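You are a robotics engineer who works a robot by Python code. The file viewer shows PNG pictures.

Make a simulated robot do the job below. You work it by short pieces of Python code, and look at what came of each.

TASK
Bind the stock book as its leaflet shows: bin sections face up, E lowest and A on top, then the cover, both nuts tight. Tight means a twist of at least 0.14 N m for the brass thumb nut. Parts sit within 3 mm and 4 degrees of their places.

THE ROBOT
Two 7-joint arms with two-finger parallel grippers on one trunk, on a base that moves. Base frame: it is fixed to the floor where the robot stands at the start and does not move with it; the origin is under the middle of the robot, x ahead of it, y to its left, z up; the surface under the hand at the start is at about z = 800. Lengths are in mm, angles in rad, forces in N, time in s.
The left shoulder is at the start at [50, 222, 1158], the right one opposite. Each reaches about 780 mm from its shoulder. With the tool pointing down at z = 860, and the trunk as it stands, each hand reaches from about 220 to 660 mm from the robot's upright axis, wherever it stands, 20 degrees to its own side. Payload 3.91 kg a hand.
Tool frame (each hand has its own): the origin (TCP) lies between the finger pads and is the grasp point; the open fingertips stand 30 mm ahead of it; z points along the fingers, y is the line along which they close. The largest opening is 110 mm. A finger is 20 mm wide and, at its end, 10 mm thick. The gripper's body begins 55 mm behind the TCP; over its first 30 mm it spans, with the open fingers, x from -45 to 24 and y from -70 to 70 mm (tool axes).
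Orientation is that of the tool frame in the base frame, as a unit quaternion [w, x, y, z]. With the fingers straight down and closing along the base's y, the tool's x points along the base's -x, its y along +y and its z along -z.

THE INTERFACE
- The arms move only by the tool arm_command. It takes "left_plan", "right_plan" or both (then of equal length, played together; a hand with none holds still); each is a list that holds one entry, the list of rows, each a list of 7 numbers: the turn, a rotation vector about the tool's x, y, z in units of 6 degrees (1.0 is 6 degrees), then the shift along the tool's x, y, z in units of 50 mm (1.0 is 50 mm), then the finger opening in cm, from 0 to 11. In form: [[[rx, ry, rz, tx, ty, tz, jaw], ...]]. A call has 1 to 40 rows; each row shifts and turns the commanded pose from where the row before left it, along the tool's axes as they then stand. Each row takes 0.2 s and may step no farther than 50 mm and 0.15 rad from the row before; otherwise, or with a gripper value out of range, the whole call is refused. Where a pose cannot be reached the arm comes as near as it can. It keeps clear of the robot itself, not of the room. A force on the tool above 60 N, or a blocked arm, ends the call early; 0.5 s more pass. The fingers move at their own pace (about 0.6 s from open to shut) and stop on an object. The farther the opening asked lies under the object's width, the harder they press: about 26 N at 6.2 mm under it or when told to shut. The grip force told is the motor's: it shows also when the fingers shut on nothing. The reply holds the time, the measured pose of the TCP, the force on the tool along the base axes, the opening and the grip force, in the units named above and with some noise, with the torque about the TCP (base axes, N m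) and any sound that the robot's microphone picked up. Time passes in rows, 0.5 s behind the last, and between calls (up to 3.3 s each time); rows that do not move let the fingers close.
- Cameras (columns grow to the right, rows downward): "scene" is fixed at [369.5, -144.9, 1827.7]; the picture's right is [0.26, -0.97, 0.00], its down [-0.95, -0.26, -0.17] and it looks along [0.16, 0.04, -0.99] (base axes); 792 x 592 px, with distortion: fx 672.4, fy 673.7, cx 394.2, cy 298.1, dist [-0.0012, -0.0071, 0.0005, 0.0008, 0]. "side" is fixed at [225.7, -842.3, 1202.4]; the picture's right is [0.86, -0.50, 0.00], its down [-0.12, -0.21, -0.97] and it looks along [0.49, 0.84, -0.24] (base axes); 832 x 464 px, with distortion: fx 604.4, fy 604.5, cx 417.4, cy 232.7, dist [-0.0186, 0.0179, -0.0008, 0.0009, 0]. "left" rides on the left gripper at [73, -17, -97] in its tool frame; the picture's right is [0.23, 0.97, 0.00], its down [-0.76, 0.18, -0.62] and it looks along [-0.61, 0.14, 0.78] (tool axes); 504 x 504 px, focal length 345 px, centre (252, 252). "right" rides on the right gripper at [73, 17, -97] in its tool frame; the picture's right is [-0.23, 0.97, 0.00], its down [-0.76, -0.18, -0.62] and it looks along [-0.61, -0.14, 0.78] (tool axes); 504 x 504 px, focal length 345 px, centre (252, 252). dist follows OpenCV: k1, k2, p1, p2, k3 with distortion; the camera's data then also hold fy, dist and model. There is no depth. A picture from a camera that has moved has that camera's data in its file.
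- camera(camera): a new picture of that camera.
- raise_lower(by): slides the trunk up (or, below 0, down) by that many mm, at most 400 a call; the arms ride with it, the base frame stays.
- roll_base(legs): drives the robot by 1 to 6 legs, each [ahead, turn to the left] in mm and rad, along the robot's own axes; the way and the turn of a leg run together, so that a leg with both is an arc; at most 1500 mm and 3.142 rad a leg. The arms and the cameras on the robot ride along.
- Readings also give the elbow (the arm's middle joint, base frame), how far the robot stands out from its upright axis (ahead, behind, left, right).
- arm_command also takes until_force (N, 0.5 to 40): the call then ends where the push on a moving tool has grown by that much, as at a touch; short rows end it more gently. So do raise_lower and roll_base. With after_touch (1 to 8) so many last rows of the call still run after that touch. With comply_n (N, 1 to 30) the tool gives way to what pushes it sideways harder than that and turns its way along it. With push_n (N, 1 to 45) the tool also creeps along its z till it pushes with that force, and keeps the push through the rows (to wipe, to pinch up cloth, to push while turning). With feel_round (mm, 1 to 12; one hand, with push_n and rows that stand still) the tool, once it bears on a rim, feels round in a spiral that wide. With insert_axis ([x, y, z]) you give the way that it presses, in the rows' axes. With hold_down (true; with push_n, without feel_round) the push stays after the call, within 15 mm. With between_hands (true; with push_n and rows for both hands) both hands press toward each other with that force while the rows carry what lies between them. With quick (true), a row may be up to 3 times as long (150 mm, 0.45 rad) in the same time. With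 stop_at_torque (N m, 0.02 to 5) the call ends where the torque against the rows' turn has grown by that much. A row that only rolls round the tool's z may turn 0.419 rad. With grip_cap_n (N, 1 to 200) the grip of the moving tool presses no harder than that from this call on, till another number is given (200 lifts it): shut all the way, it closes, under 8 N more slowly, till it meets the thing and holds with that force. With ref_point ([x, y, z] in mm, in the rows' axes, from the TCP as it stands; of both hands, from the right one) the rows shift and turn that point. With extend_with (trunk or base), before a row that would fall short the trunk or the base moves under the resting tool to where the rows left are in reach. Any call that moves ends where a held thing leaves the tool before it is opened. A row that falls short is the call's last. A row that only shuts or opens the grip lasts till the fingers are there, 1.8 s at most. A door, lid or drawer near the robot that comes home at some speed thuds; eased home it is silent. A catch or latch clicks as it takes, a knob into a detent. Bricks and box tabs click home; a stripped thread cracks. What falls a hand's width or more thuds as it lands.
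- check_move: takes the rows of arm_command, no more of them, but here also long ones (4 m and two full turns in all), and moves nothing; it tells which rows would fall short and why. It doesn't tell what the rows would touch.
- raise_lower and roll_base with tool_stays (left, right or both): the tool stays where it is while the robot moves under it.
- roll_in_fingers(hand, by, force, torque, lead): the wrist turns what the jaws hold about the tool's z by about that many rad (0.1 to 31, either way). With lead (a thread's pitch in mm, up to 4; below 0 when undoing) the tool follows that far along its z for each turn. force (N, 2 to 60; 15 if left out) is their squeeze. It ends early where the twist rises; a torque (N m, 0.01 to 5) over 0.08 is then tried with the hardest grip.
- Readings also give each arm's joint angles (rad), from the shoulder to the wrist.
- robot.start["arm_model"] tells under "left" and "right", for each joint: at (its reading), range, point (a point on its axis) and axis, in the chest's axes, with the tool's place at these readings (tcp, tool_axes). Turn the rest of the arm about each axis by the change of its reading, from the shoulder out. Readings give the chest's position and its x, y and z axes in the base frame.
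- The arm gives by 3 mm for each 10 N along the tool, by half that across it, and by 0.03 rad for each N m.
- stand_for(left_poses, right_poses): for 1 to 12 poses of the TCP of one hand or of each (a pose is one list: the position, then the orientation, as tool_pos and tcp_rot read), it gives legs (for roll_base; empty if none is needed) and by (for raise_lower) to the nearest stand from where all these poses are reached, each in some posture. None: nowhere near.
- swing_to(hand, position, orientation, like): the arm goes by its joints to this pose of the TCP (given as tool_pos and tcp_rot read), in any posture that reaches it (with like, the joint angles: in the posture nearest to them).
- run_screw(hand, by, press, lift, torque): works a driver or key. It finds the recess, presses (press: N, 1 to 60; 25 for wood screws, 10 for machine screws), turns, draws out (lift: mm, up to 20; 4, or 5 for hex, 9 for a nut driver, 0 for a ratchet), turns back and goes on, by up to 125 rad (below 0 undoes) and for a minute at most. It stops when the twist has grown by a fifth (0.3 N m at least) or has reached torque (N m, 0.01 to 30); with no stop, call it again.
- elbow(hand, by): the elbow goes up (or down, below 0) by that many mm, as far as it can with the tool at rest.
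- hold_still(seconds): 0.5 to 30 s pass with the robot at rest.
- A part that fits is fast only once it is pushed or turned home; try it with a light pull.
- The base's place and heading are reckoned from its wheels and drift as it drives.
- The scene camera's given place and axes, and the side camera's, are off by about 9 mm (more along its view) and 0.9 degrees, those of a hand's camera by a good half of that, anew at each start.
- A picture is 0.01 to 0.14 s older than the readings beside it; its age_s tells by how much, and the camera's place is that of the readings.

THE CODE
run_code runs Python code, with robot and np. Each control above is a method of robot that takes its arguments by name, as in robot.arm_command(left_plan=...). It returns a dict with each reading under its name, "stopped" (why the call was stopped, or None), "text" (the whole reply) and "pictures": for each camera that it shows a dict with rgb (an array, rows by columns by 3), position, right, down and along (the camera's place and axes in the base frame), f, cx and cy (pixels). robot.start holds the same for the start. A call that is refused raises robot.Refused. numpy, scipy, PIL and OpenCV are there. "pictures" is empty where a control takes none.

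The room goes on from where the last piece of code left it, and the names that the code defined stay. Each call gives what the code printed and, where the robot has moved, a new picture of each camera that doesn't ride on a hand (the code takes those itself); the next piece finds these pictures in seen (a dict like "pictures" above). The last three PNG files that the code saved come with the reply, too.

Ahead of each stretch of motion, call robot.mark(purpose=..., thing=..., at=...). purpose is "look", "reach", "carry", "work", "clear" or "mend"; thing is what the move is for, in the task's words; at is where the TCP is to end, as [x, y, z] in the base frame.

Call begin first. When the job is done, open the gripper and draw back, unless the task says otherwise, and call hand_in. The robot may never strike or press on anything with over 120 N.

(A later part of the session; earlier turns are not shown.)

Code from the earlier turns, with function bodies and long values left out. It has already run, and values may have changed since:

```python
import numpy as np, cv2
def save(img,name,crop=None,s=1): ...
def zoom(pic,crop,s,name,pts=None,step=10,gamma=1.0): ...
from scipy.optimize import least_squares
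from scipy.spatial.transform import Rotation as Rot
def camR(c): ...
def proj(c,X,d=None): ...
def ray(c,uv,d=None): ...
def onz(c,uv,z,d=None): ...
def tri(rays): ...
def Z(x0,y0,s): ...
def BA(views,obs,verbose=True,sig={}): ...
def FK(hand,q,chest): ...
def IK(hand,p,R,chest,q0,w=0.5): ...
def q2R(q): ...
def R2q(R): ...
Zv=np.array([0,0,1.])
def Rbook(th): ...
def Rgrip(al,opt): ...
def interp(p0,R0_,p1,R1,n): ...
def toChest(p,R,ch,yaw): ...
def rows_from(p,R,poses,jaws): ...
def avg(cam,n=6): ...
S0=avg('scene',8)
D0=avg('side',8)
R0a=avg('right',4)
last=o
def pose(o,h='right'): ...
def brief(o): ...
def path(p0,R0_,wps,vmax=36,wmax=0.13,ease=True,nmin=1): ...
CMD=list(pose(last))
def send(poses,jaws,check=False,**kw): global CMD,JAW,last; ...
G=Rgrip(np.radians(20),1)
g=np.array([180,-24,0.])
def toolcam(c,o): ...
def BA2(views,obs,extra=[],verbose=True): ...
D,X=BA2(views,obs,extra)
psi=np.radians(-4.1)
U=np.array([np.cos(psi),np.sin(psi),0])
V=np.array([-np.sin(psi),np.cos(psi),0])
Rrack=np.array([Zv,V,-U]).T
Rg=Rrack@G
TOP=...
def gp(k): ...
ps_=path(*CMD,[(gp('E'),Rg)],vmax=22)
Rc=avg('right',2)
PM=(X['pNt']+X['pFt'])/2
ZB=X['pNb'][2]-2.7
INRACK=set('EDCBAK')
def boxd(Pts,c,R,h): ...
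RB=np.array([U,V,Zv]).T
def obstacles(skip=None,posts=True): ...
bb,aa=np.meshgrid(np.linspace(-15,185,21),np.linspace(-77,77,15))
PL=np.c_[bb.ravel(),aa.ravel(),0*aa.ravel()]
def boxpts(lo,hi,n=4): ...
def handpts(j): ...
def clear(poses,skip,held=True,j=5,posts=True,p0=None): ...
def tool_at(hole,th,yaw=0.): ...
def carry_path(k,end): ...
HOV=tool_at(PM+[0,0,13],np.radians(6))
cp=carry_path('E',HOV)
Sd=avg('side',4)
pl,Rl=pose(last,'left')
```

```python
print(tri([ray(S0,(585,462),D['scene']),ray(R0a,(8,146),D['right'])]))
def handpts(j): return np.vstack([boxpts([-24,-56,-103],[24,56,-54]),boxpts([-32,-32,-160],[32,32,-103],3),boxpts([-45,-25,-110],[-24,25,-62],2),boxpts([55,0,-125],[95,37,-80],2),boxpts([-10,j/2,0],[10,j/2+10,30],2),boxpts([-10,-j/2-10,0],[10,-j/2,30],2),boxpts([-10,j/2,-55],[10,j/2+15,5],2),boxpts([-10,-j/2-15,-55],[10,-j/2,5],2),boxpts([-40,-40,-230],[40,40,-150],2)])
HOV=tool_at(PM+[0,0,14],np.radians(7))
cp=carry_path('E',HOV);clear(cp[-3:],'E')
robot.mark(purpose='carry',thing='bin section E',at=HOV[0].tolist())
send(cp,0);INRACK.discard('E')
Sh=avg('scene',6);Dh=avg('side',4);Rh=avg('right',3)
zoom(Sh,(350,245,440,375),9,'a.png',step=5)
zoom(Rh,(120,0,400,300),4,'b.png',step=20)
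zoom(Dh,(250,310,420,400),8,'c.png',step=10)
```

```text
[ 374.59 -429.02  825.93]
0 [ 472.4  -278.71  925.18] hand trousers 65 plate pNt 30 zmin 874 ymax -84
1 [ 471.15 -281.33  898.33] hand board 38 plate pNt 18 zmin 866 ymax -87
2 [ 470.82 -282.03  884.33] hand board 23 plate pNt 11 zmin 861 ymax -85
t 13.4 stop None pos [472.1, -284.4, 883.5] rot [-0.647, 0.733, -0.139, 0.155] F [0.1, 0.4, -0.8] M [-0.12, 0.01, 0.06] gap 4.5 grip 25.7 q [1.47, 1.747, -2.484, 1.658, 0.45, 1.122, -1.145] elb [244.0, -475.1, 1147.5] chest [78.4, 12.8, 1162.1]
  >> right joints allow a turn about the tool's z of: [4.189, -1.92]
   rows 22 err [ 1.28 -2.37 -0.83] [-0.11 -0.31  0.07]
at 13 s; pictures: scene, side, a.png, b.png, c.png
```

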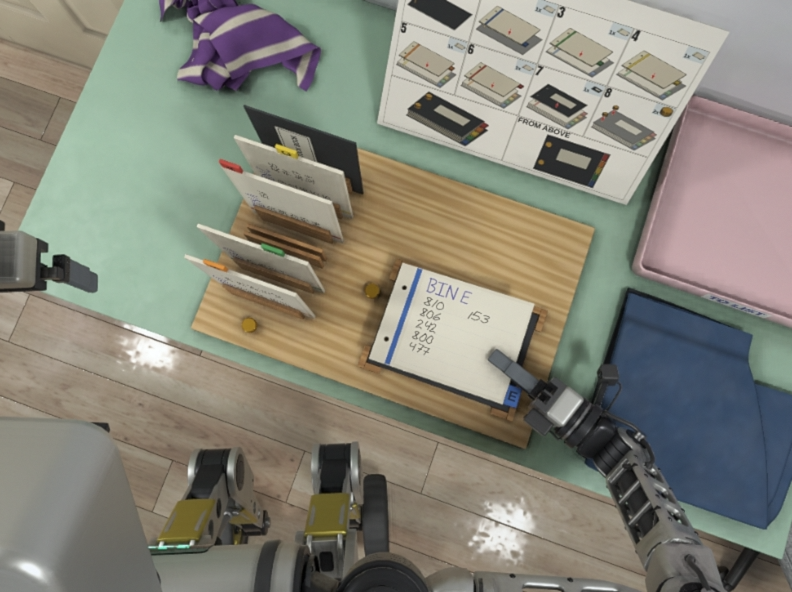

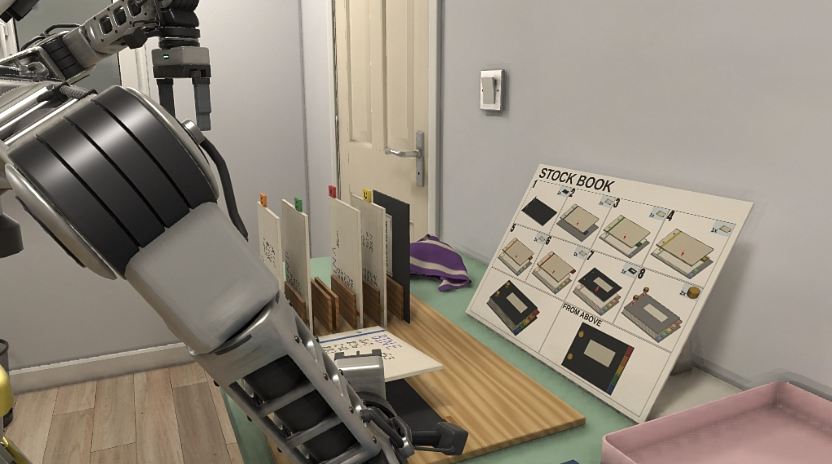

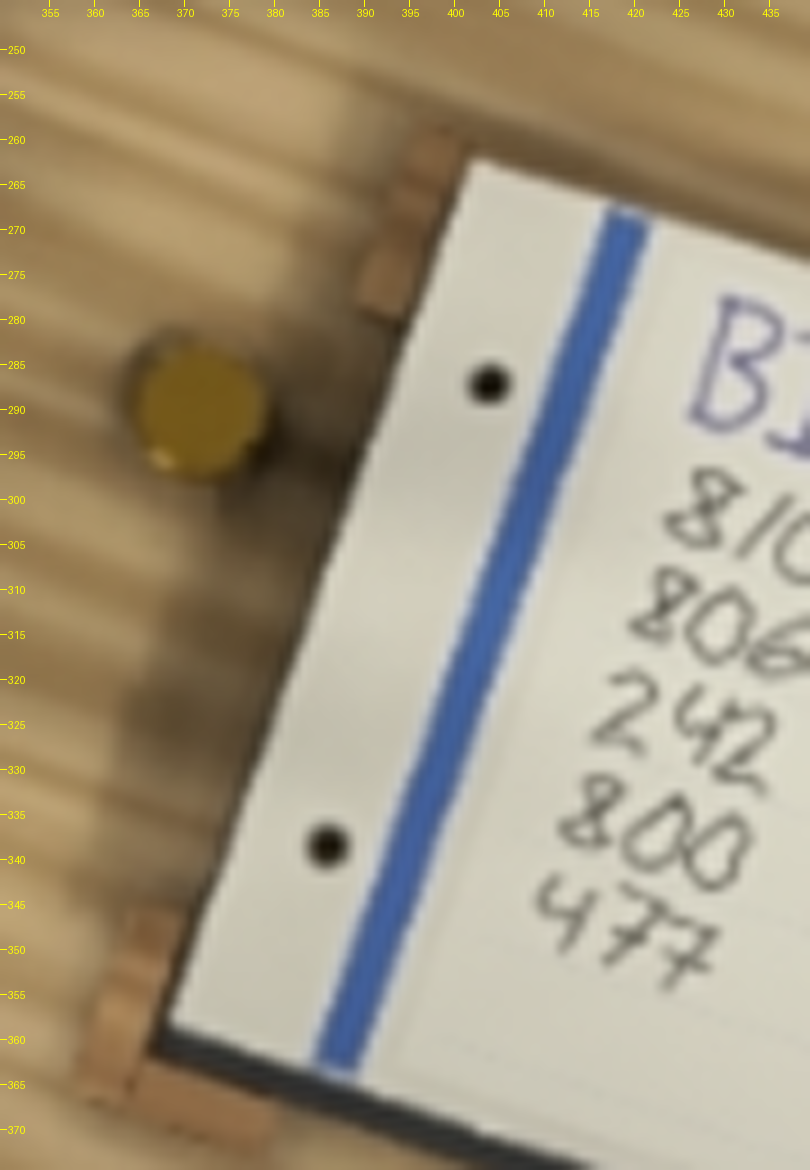

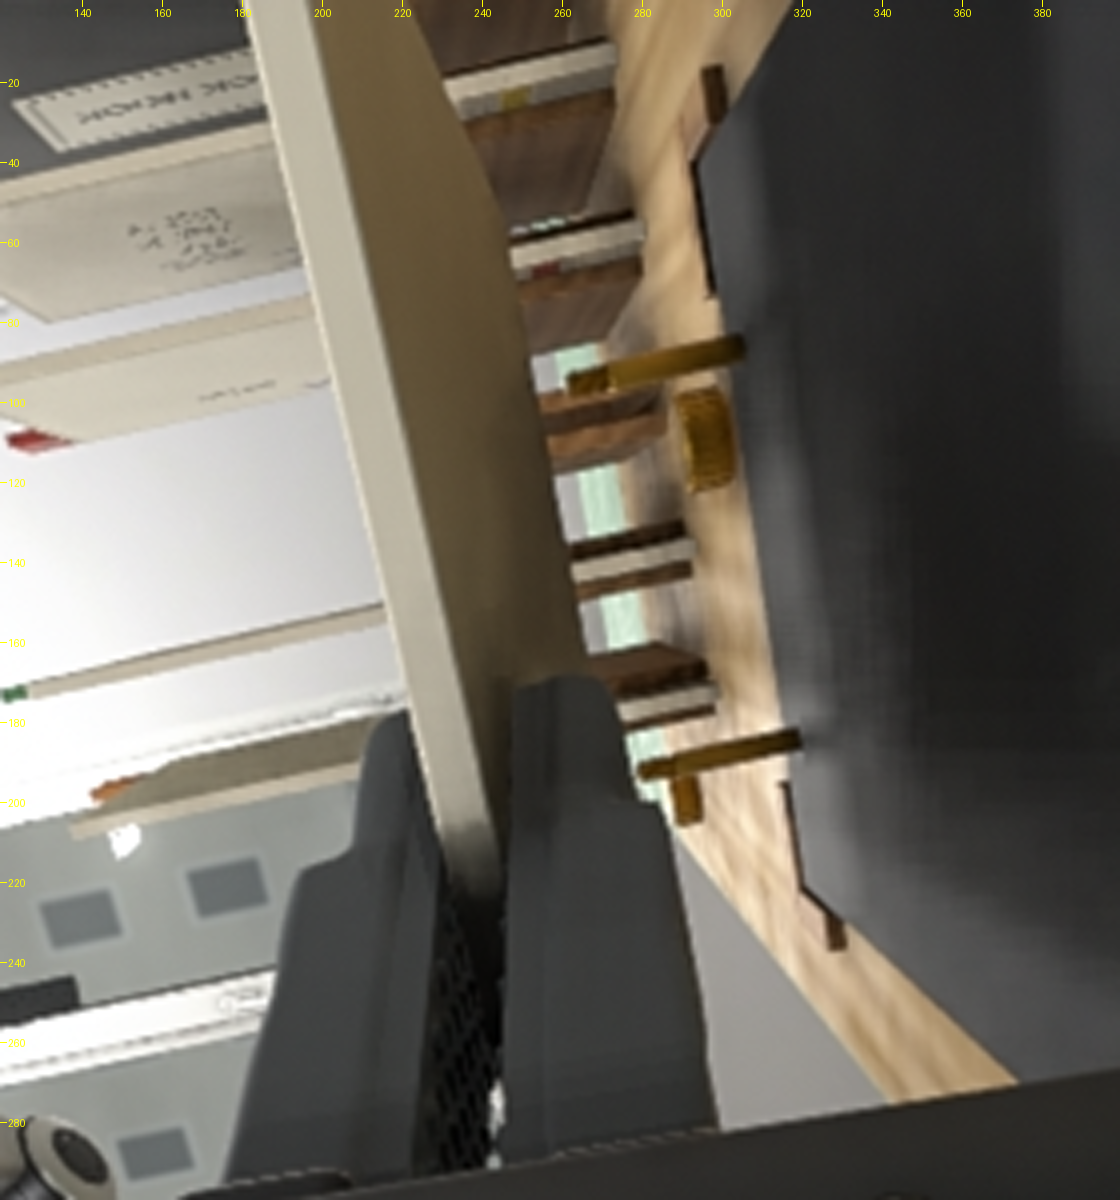

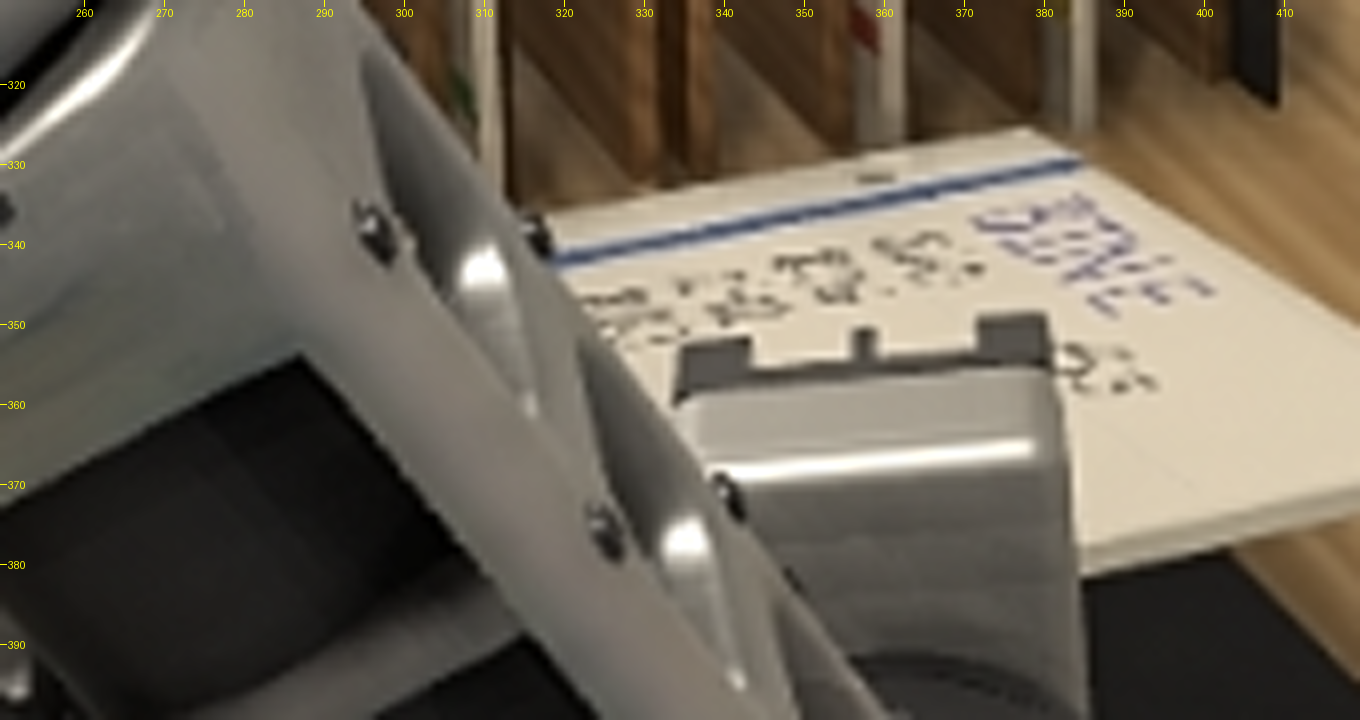

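```python
from scipy.ndimage import map_coordinates, gaussian_filter
from scipy.special import erf
def lum(c): return c['rgbf']@np.array([.3,.59,.11])
def blob(I,uv,r=5,sign=-1,ell=False):
    x0,y0=int(round(uv[0])),int(round(uv[1]));yy,xx=np.mgrid[y0-r:y0+r+1,x0-r:x0+r+1];Pn=I[y0-r:y0+r+1,x0-r:x0+r+1]
    m=(xx-uv[0])**2+(yy-uv[1])**2<=r*r+1
    def f(p):
        d=np.hypot(xx-p[0],(yy-p[1])*(p[8] if ell else 1))
        return (p[4]+p[6]*(xx-x0)+p[7]*(yy-y0)+p[5]*.5*(1-erf((d-p[2])/p[3]))-Pn)[m]
    s=least_squares(f,[uv[0],uv[1],2.2,1.,np.median(Pn),sign*np.ptp(Pn),0,0,2.]);return s.x
def edge(I,a,b,w=3.5,n=40):
    a=np.array(a,float);b=np.array(b,float);t=(b-a)/np.linalg.norm(b-a);nn=np.array([-t[1],t[0]]);s=np.linspace(-w,w,57);out=[]
    for q in np.linspace(a,b,n):
        pr=np.mean([map_coordinates(I,[(q[1]+k*t[1]+s*nn[1]),(q[0]+k*t[0]+s*nn[0])],order=3,prefilter=True) for k in (0,)],0) if False else map_coordinates(I,[q[1]+s*nn[1],q[0]+s*nn[0]],order=1)
        gr=np.gradient(gaussian_filter(pr,2));gr=gr*np.sign(pr[-1]-pr[0]);gr=np.maximum(gr-.4*gr.max(),0);out.append(q+nn*(gr@s)/gr.sum())
    return np.array(out)
def uvb(p): return np.array([(p-PM)@U,(p-PM)@V])
I0=lum(S0);zb=X['pNb'][2]
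for nm,a,b in [('far',(420,273.3),(520,307.8)),('near',(383,367.3),(400,373.3)),('near2',(445,389.5),(485,404)),('left',(393.5,284),(373.5,342)),('right',(532,334),(512,396))]:
    e=edge(I0,a,b);w=np.array([uvb(onz(S0,q,zb,D['scene'])) for q in e]);print(nm,w[:20].mean(0),w[20:].mean(0),w.std(0))
Yl=S0['rgbf'][...,0]-S0['rgbf'][...,2]
for uv in [(385,340),(403,289)]:
    for nm,I in (('lum',I0),('yel',Yl)):
        b=blob(I,uv,5,1);print('post',nm,b[:4],uvb(onz(S0,b[:2],PM[2]-2,D['scene'])))
Ih=lum(Sh);H=[blob(Ih,uv,4) for uv in [(385.9,338.5),(403.9,287.2)]]
bs=blob(lum(Dh),(358.5,331.2),3,-1,True);print('side hole',bs)
hf=tri([ray(Sh,H[1][:2],D['scene']),ray(Dh,bs[:2],D['side'])]);print('far hole',hf,uvb(hf))
for h in H: print(h[:4],uvb(onz(Sh,h[:2],hf[2],D['scene'])))
print('corner',tri([ray(Sh,(402,262),D['scene']),ray(Dh,Z(250,310,8)(1022,128),D['side'])]))
Ys=D0['rgbf'][...,2]
for row in (343,350,355,360):
    pr=Ys[row,353:366];w=np.maximum((pr[0]+pr[-1])/2-pr-8,0);print('side far post',row,(w@np.arange(353,366))/w.sum())
print(proj(D0,X['pFt']+np.array([[0,0,0],[0,0,-15],[0,0,-30],[0,0,hf[2]-PM[2]]]),D['side']))
rz=Z(120,0,4)
print('right cam post tips',proj(Rh,np.array([X['pFt'],X['pNt'],X['pFb'],X['pNb']]),D['right']),rz(568,383),rz(638,771),rz(742,346),rz(800,738))
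```

```text
far [ 76.89 -54.17] [  76.77 -136.92] [ 0.17 47.76]
near [-78.14 -15.98] [-78.21 -29.88] [0.16 8.02]
near2 [ -78.07 -123.31] [ -78.25 -155.64] [ 0.19 18.66]
left [24.58 17.95] [-23.73  17.91] [27.88  0.2 ]
right [  20.94 -205.63] [ -29.58 -205.65] [29.16  0.16]
post lum [384.72 340.08   2.29   0.96] [-41.11   0.24]
post yel [384.96 340.04   2.28   1.86] [-40.95  -0.08]
post lum [402.41 289.32   1.78   1.11] [38.71  0.85]
post yel [402.83 289.5    2.16   1.87] [38.66  0.17]
side hole [358.5  333.23   3.97  -0.05 201.83 -48.75   1.54  -8.49   5.63]
far hole [ 547.22 -109.18  858.4 ] [39.85 -0.79]
[385.98 338.56   2.17   1.12] [-39.54  -1.37]
[403.95 287.26   2.06   1.03] [40.27 -0.9 ]
corner [582.94 -96.39 858.24]
side far post 343 359.01918859649123
side far post 350 359.2462987886945
side far post 355 359.9890909090909
side far post 360 359.40722891566264
[[358.82 339.56]
 [359.1  349.35]
 [359.37 359.05]
 [358.63 332.99]]
right cam post tips [[265.41  96.08]
 [282.7  192.58]
 [307.83  86.65]
 [321.9  184.15]] (261.5, 95.25) (279.0, 192.25) (305.0, 86.0) (319.5, 184.0)
at 13 s; pictures: none, as the robot has not moved
```

```python
POST_UV=np.array([-0.8,0.05]);POST_YAW=np.radians(0.08)
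def holes(ztop,Sx=None,guess=None,sign=-1):
    """holes' middle (u,v) relative to the posts and yaw, from the scene camera; ztop in the cameras' frame"""
    Sx=Sx or avg('scene',6);I=lum(Sx);out=[]
    for i,a in enumerate((-40,40)):
        uv=proj(Sx,PM+a*U+[0,0,ztop-PM[2]],D['scene'])[0] if guess is None else guess[i]
        Ig=gaussian_filter(I,1.2);x0,y0=int(round(uv[0])),int(round(uv[1]));w=Ig[y0-3:y0+4,x0-3:x0+4];iy,ix=np.unravel_index(np.argmax(sign*w),w.shape)
        b=blob(I,(x0-3+ix,y0-3+iy),4,sign);out.append(uvb(onz(Sx,b[:2],ztop,D['scene'])));print('  hole',b[:6],out[-1])
    m=(out[0]+out[1])/2-POST_UV;d=out[1]-out[0];yaw=np.arctan2(d[1],d[0])-POST_YAW
    print('  off',m,'yaw deg',np.degrees(yaw),'spacing',np.linalg.norm(d));return m,yaw,Sx
m,yw,_=holes(861,Sh)
HOLE=PM+[0,0,14];TH=np.radians(7);YAW=0.
HOLE=HOLE-m[0]*U-(m[1]-0.33)*V+[0,0,-4.5];YAW-=yw;TH=np.radians(7.5)
send(path(*CMD,[tool_at(HOLE,TH,YAW)],nmin=2),0)
m,yw,Sh=holes(856.5);Rh=avg('right',3)
zoom(Rh,(220,30,340,220),6,'b.png',step=20,gamma=.7)
```

```text
hole [ 385.98  338.54    2.17    1.11  202.13 -178.85] [-39.76  -1.5 ]
  hole [ 403.95  287.26    2.06    1.03  197.34 -178.21] [39.8  -1.03]
  off [ 0.82 -1.32] yaw deg 0.26336963742184033 spacing 79.56995872712722
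t 14.2 stop None pos [471.3, -280.0, 880.3] rot [-0.645, 0.735, -0.141, 0.155] F [1.0, -0.8, -0.8] M [-0.13, 0.05, -0.02] gap 4.5 grip 26.1 q [1.41, 1.738, -2.447, 1.672, 0.478, 1.115, -1.175] elb [247.8, -476.8, 1151.7] chest [78.5, 12.8, 1161.8]
  >> right joints allow a turn about the tool's z of: [4.189, -1.92]
   rows 2 err [ 1.98 -0.04 -1.09] [ 0.11 -0.13  0.16]
  hole [ 384.18  338.48    2.1     1.09  203.69 -187.75] [-40.13   1.22]
  hole [ 402.64  287.45    1.97    1.08  197.63 -180.99] [39.69  0.92]
  off [0.58 1.02] yaw deg -0.2972402779548186 spacing 79.81477404660062
at 14 s; pictures: scene, side, b.png
```

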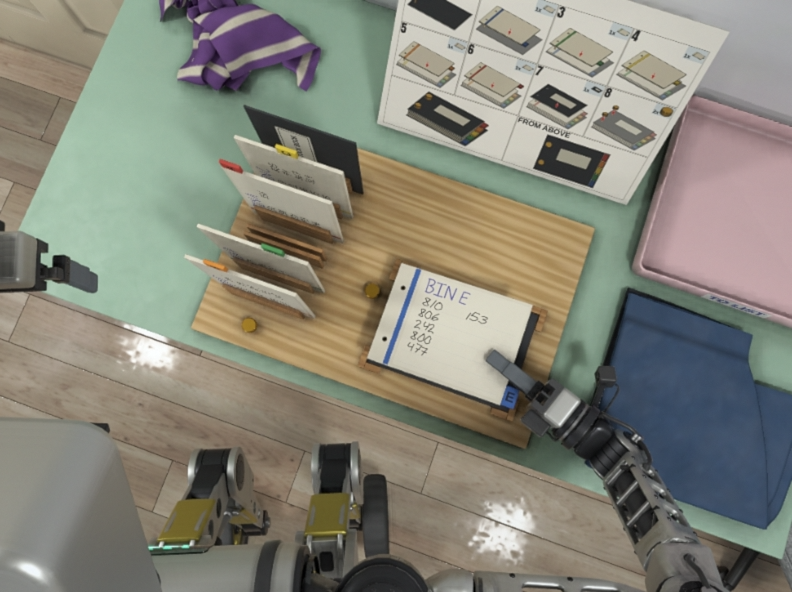

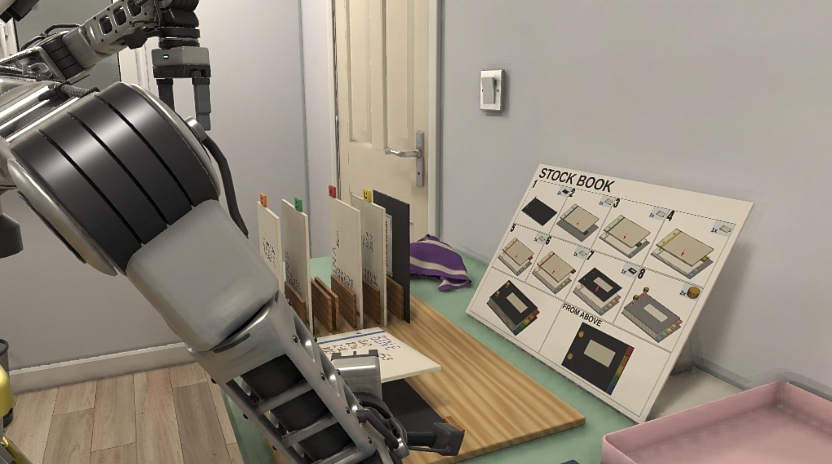

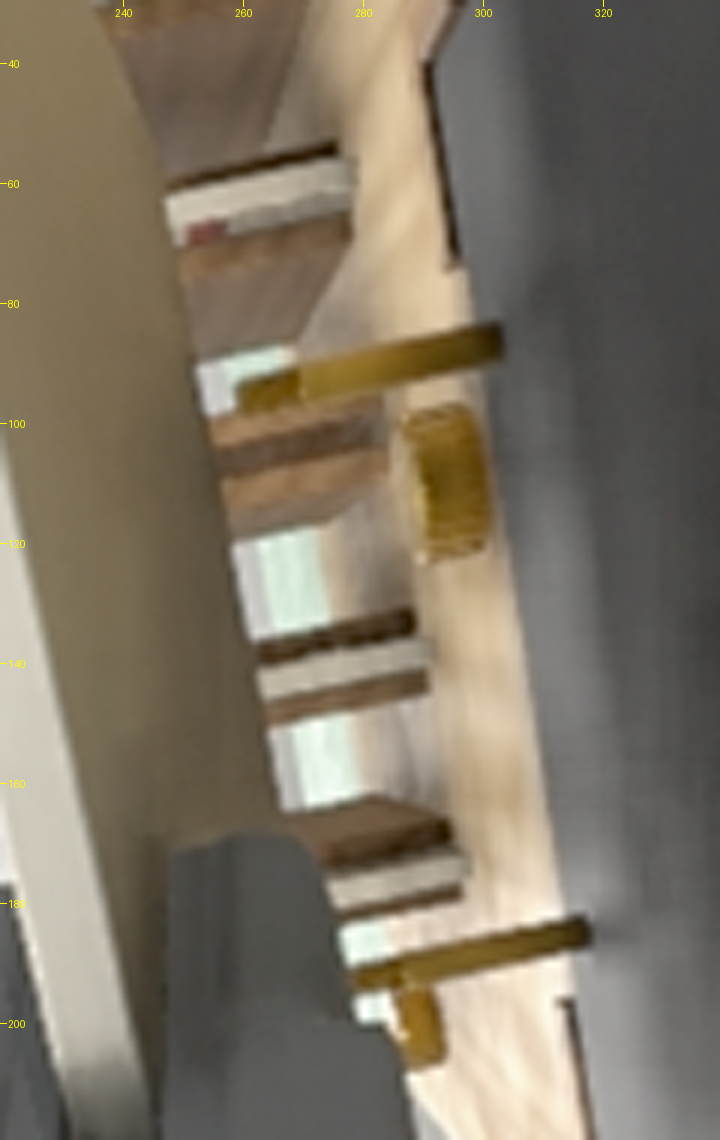

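```python
Rh2=avg('right',3);print(Rh['position'],Rh2['position'])
m,yw,Sh=holes(860)
Dh=avg('side',4)
zoom(Rh2,(220,30,340,220),6,'b.png',step=20,gamma=.7)
zoom(Dh,(335,318,395,348),18,'c.png',step=5)
print(proj(Dh,X['pFt']+np.array([[0,0,0],[0,0,5],[0,0,10],[0,0,15]]),D['side']))
```

```text
[ 497.7 -400.5  878.8] [ 497.7 -400.5  878.8]
  hole [ 384.18  338.48    2.1     1.09  203.69 -187.41] [-40.46   1.03]
  hole [ 402.64  287.45    1.97    1.07  197.72 -181.22] [39.07  0.73]
  off [0.1  0.83] yaw deg -0.29904731471169443 spacing 79.52850731194302
[[358.82 339.56]
 [358.73 336.28]
 [358.63 332.99]
 [358.54 329.69]]
at 14 s; pictures: b.png, c.png
```

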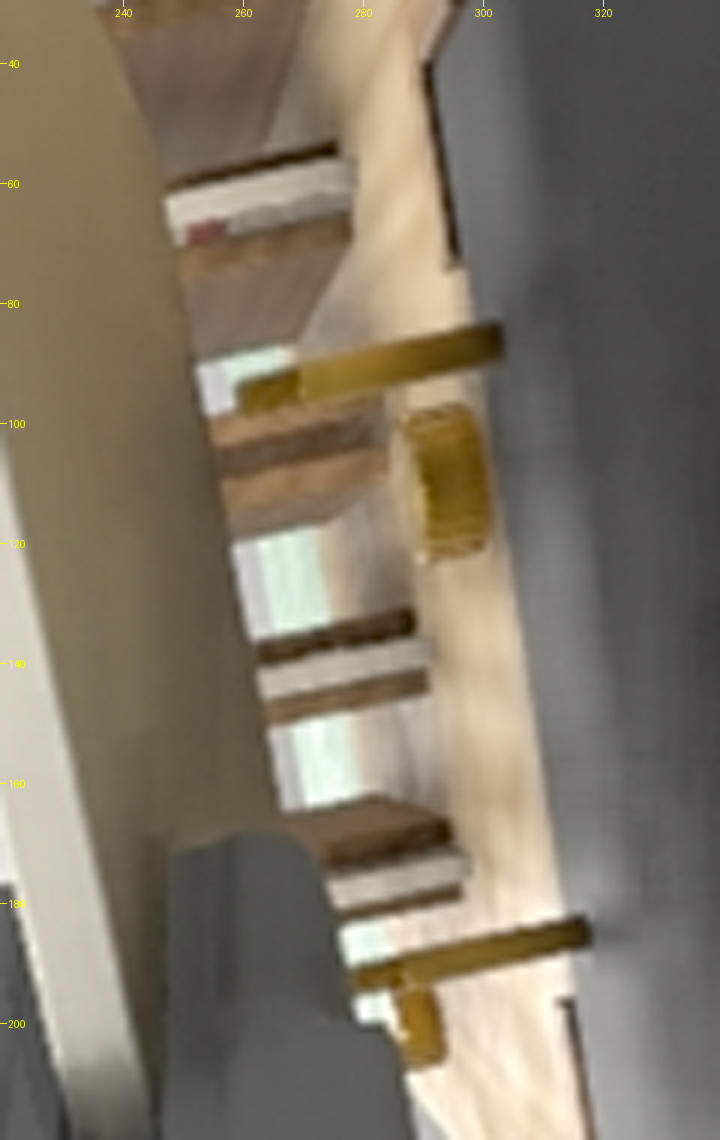

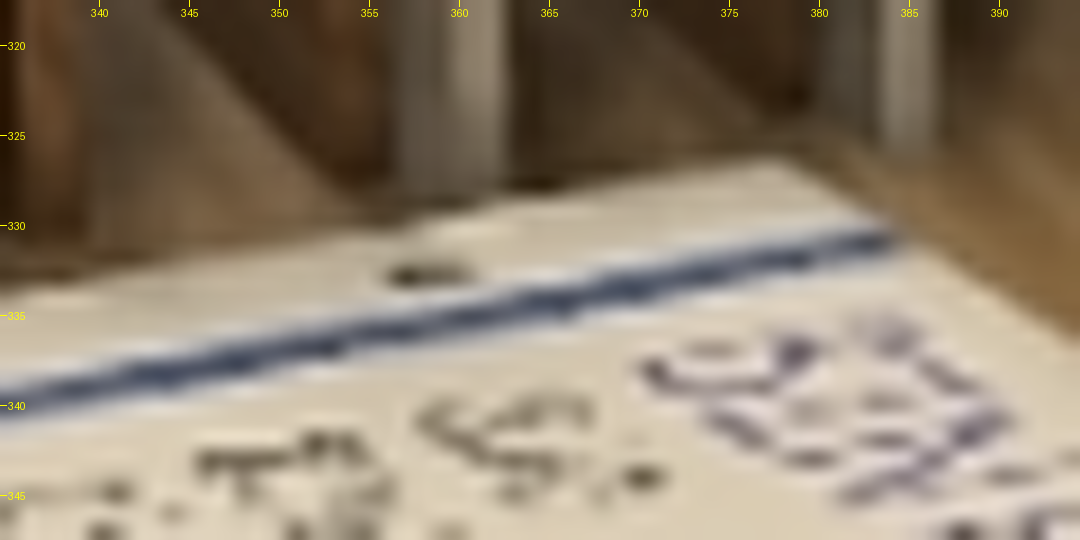

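```python
HOLE=HOLE-0.15*U-0.45*V;YAW+=np.radians(0.18)
ps_=[tool_at(HOLE+[0,0,-dz_],np.radians(t),YAW) for dz_,t in ((3,7.5),(7,7.5),(12,8.0),(16,8.7))]
send(ps_,0,until_force=3)
Rh=avg('right',3);Sh=avg('scene',6)
zoom(Rh,(220,30,340,220),6,'b.png',step=20,gamma=.7)
zoom(Sh,(350,245,440,375),9,'a.png',step=5)
```

```text
t 15.5 stop stopped in row 4 (right hand): the force on the tool changed by as much as was asked; the commanded pose now lies on the row's line, as far along as the tool got pos [471.3, -281.5, 873.2] rot [-0.644, 0.735, -0.142, 0.154] F [-0.4, 0.0, -1.1] M [-0.06, -0.01, -0.03] gap 4.5 grip 26.1 q [1.363, 1.698, -2.443, 1.649, 0.527, 1.136, -1.215] elb [257.6, -475.8, 1151.0] chest [77.7, 12.7, 1161.3]
  >> right joints allow a turn about the tool's z of: [4.189, -1.745]
  >> stopped in row 4 (right hand): the force on the tool changed by as much as was asked; the commanded pose now lies on the row's line, as far along as the tool got
   rows 4 err [ 1.57 -1.51  4.08] [ 1.25 -0.04 -0.05]
at 16 s; pictures: scene, side, b.png, a.png
```

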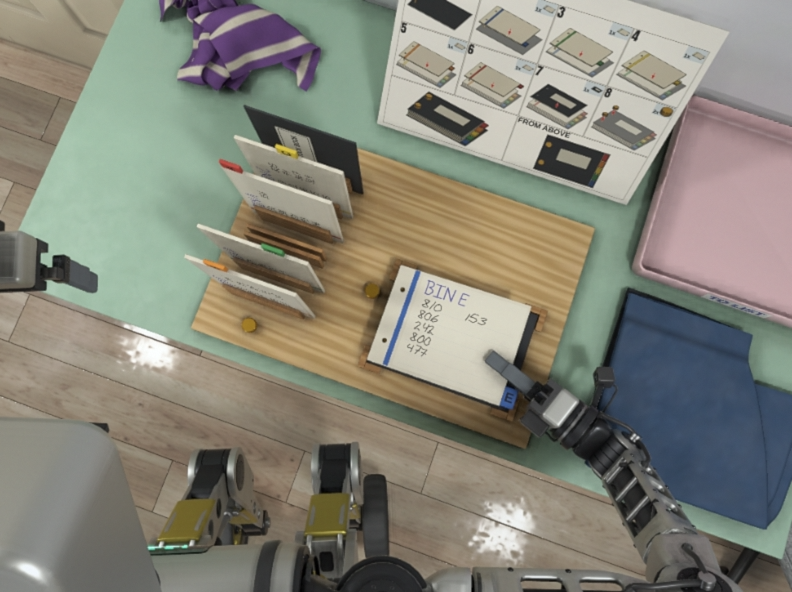

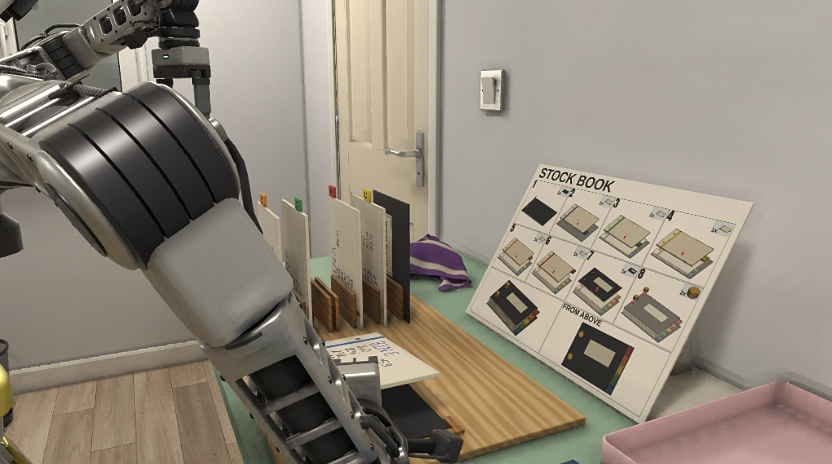

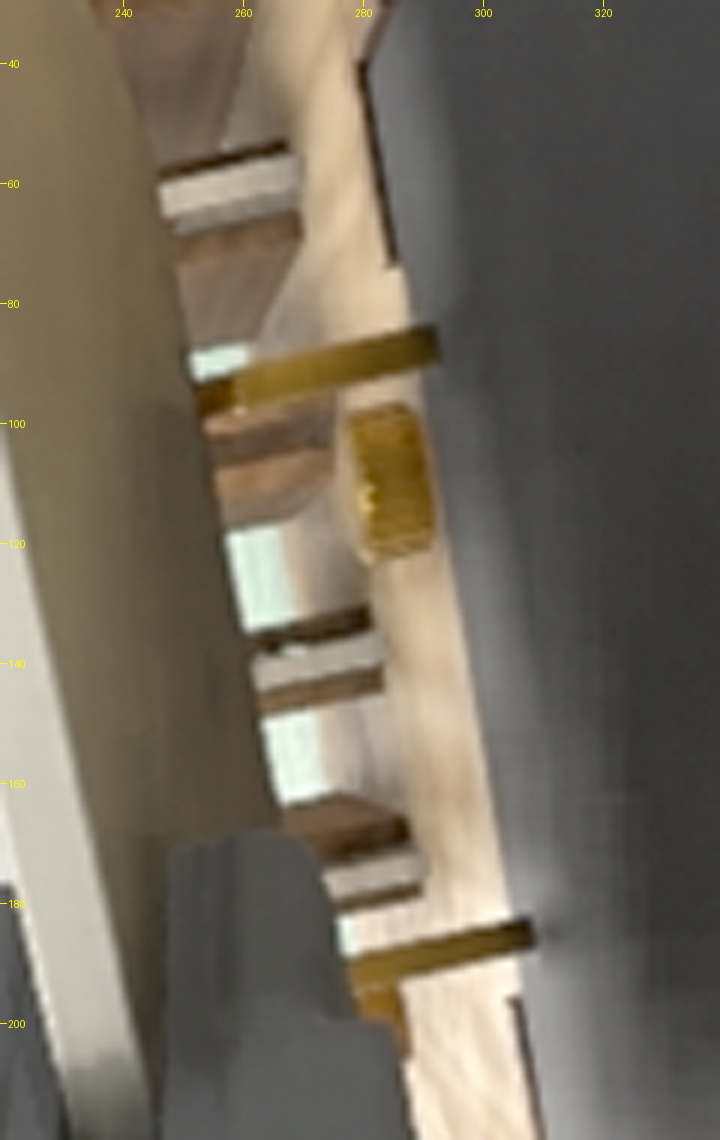

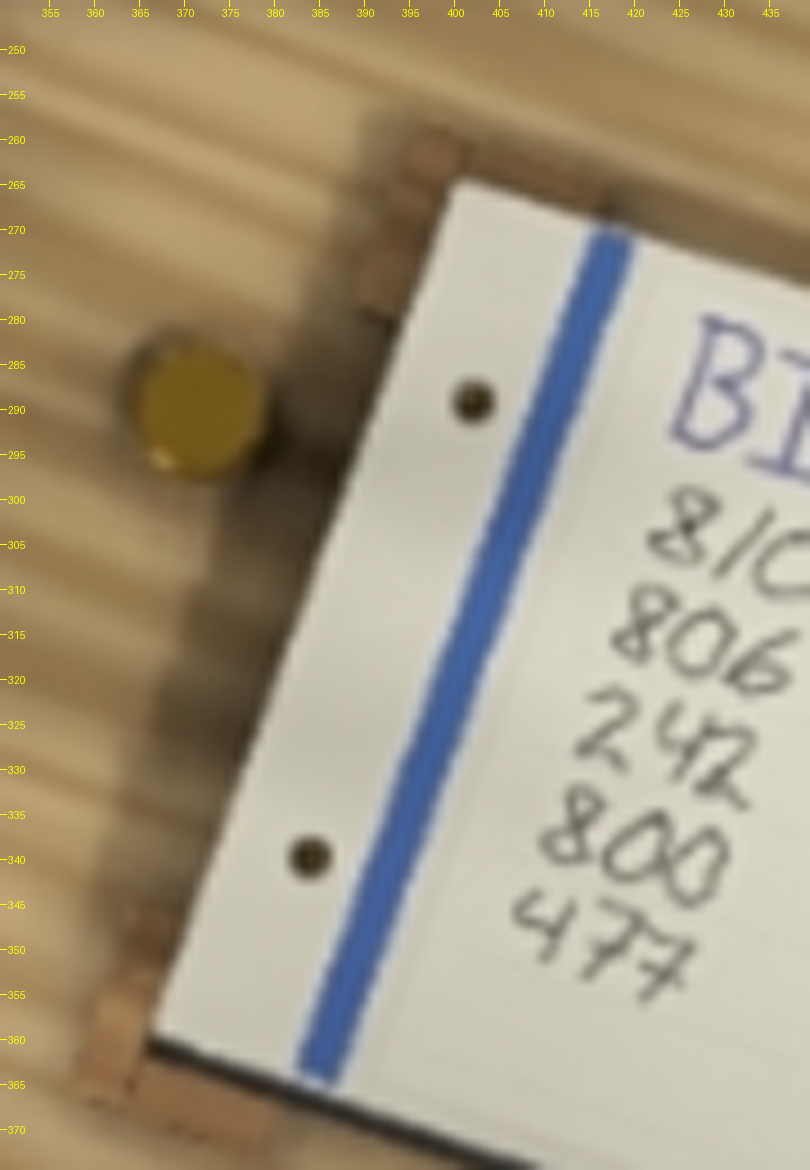

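```python
m,yw,_=holes(853,Sh)
Dh=avg('side',4)
zoom(Dh,(335,318,395,348),18,'c.png',step=5)
def plate_state(p,R):
    Rp=R@G.T;h=p-Rp@g;b=Rp[:,0];a=Rp[:,1]
    return h,np.degrees(np.arcsin(b[2])),np.degrees(np.arctan2(a@V,a@U)),np.degrees(np.arcsin(a[2]))
print('meas',plate_state(*pose(last)));print('cmd',HOLE,np.degrees(YAW))
print(Rh['position'])
```

```text
hole [ 383.99  339.83    2.27    0.85  201.58 -148.22] [-41.74   1.  ]
  hole [ 402.18  289.28    2.25    0.94  193.24 -142.83] [37.5   0.84]
  off [-1.32  0.87] yaw deg -0.1994146021802881 spacing 79.24238121464145
meas (array([ 508.39, -105.27,  849.85]), np.float64(7.446820326368609), np.float64(-0.13238398768422974), np.float64(-0.048374536294533824))
cmd [ 506.65 -104.28  857.9 ] -0.08336963742184034
[ 497.4 -401.9  872.8]
at 16 s; pictures: c.png
```

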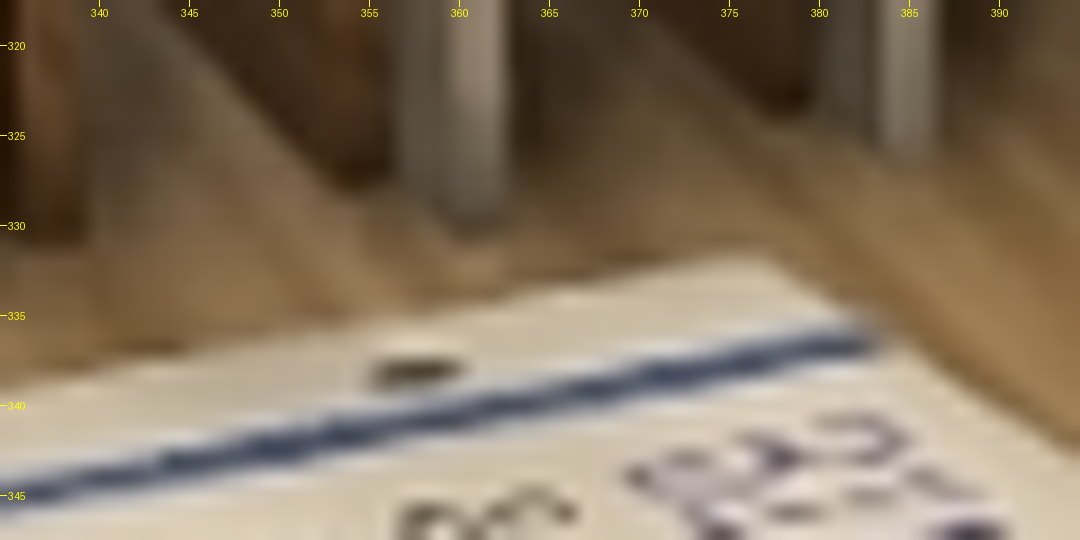

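```python
h,t,y,r_=plate_state(*CMD)
HOLE=h+0.7*U-0.8*V;YAW=np.radians(y+0.1)
ps_=[tool_at(HOLE+[0,0,-dz_],np.radians(t),YAW) for dz_,t in ((0.5,7.5),(4,8.0),(7.5,8.6))]
send(ps_,0,until_force=4)
print('meas',plate_state(*pose(last)))
Rh=avg('right',3);Sh=avg('scene',6)
zoom(Rh,(220,30,340,220),6,'b.png',step=20,gamma=.7)
zoom(Sh,(350,245,440,375),9,'a.png',step=5)
```

```text
t 16.5 stop None pos [472.6, -280.8, 869.0] rot [-0.635, 0.744, -0.138, 0.155] F [0.3, 1.5, -1.9] M [-0.13, 0.03, 0.0] gap 4.5 grip 25.9 q [1.361, 1.677, -2.454, 1.634, 0.531, 1.124, -1.234] elb [266.3, -473.4, 1153.9] chest [77.7, 12.3, 1164.7]
  >> right joints allow a turn about the tool's z of: [4.189, -1.745]
   rows 3 err [ 0.33  1.11 -0.27] [-0.36 -0.11  0.15]
meas (array([ 508.95, -105.09,  841.06]), np.float64(8.947712398875197), np.float64(0.11964974969596728), np.float64(0.13377355258009868))
at 17 s; pictures: scene, side, b.png, a.png
```

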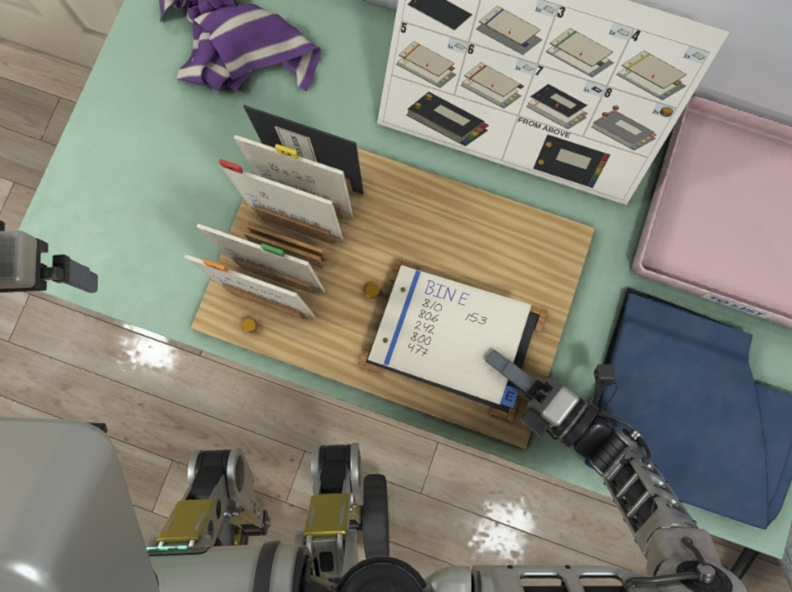

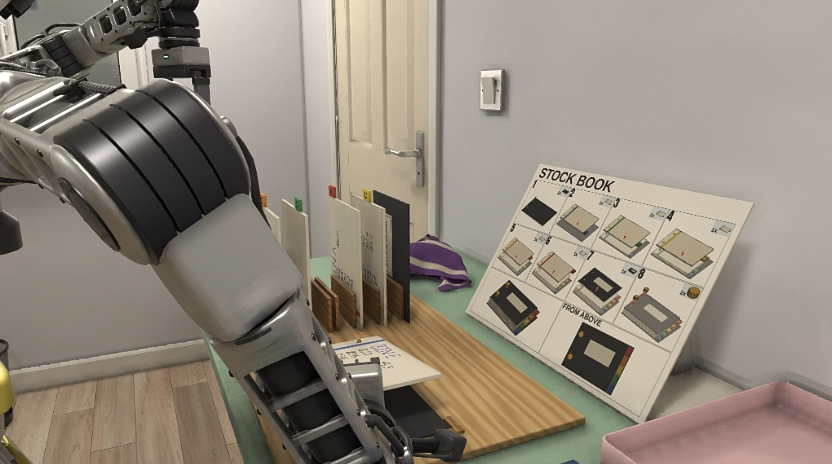

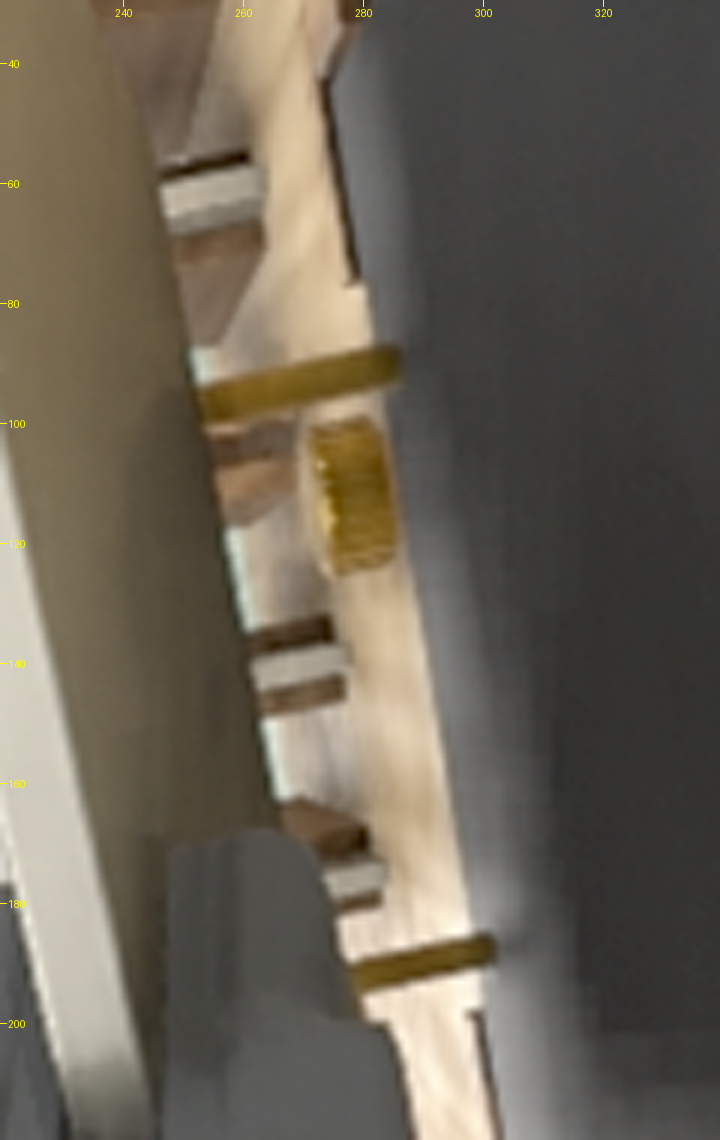

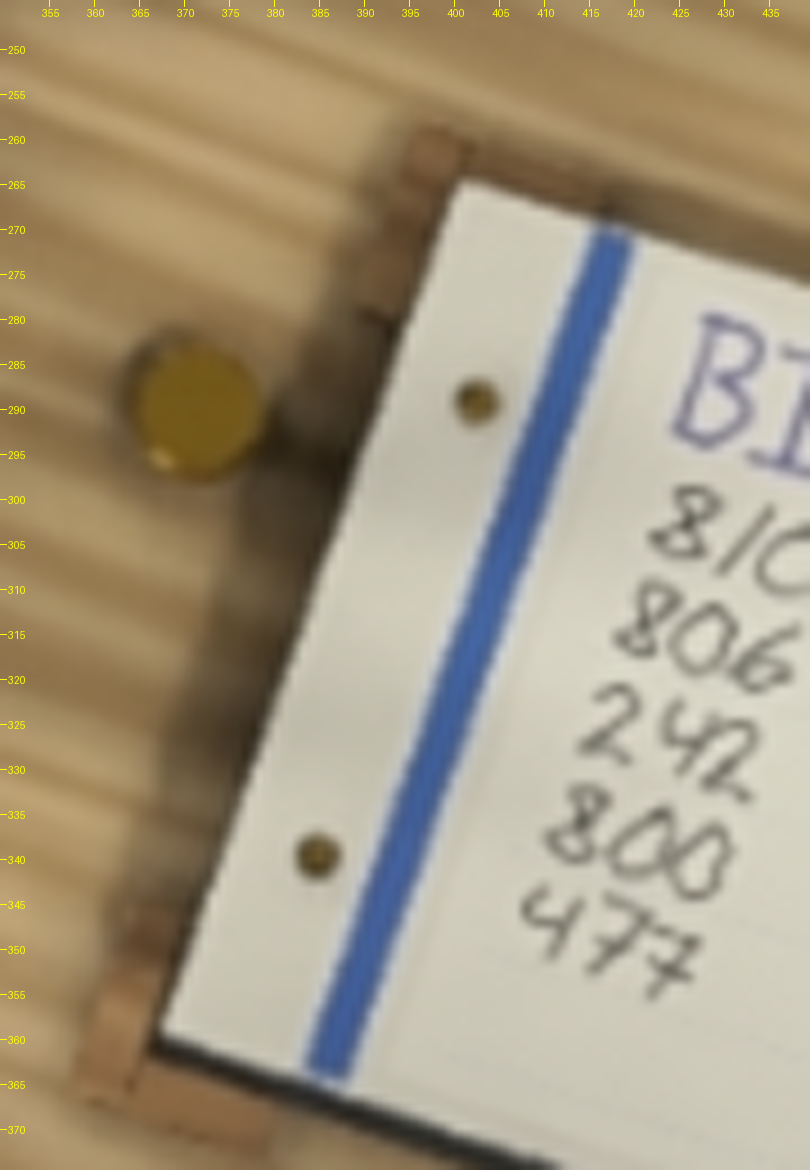

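```python
def release_path(j,back=62,dth=9):
    p,R=CMD;tip=np.array([0,j/2+10,30.]);t0=p+R@tip;out=[]
    for s in (.12,.4,.72,1.):
        Rn=Rot.from_rotvec(-U*np.radians(dth)*s).as_matrix()@R
        out.append((t0-V*back*s+Zv*1.0*s-Rn@tip,Rn))
    return out
J=66
rp=release_path(J);print(plate_state(*rp[-1]));clear([tuple(CMD)]+rp,'E',held=False,j=J)
robot.mark(purpose='clear',thing='bin section E',at=rp[-1][0].tolist())
send([tuple(CMD)],J)
Rh=avg('right',2);Sa=avg('side',1)
zoom(Rh,(100,0,400,300),3,'b.png',step=20,gamma=.7)
```

```text
(array([ 504.68, -166.79,  818.62]), np.float64(17.599998514919594), np.float64(-0.031985287141042464), np.float64(0.00506597152612487))
0 [ 472.27 -281.91  869.27] hand board 10
1 [ 471.8  -288.45  869.78] hand board 11
2 [ 470.71 -303.67  870.92] hand trousers 7
3 [ 469.46 -321.04  872.11] hand trousers 7
4 [ 468.37 -336.19  873.05] hand trousers 7
t 17.7 stop None pos [472.5, -281.4, 871.0] rot [-0.633, 0.746, -0.138, 0.155] F [-0.6, 0.2, -1.1] M [0.0, 0.01, 0.01] gap 66.0 grip 0.4 q [1.36, 1.686, -2.445, 1.641, 0.522, 1.117, -1.227] elb [260.9, -475.0, 1156.8] chest [77.5, 12.3, 1164.6]
  >> right_mean force: [0.09, 0.34, -0.8]
  >> right joints allow a turn about the tool's z of: [4.189, -1.745]
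   rows 1 err [0.23 0.51 1.73] [-0.67 -0.04  0.15]
at 18 s; pictures: scene, side, b.png
```

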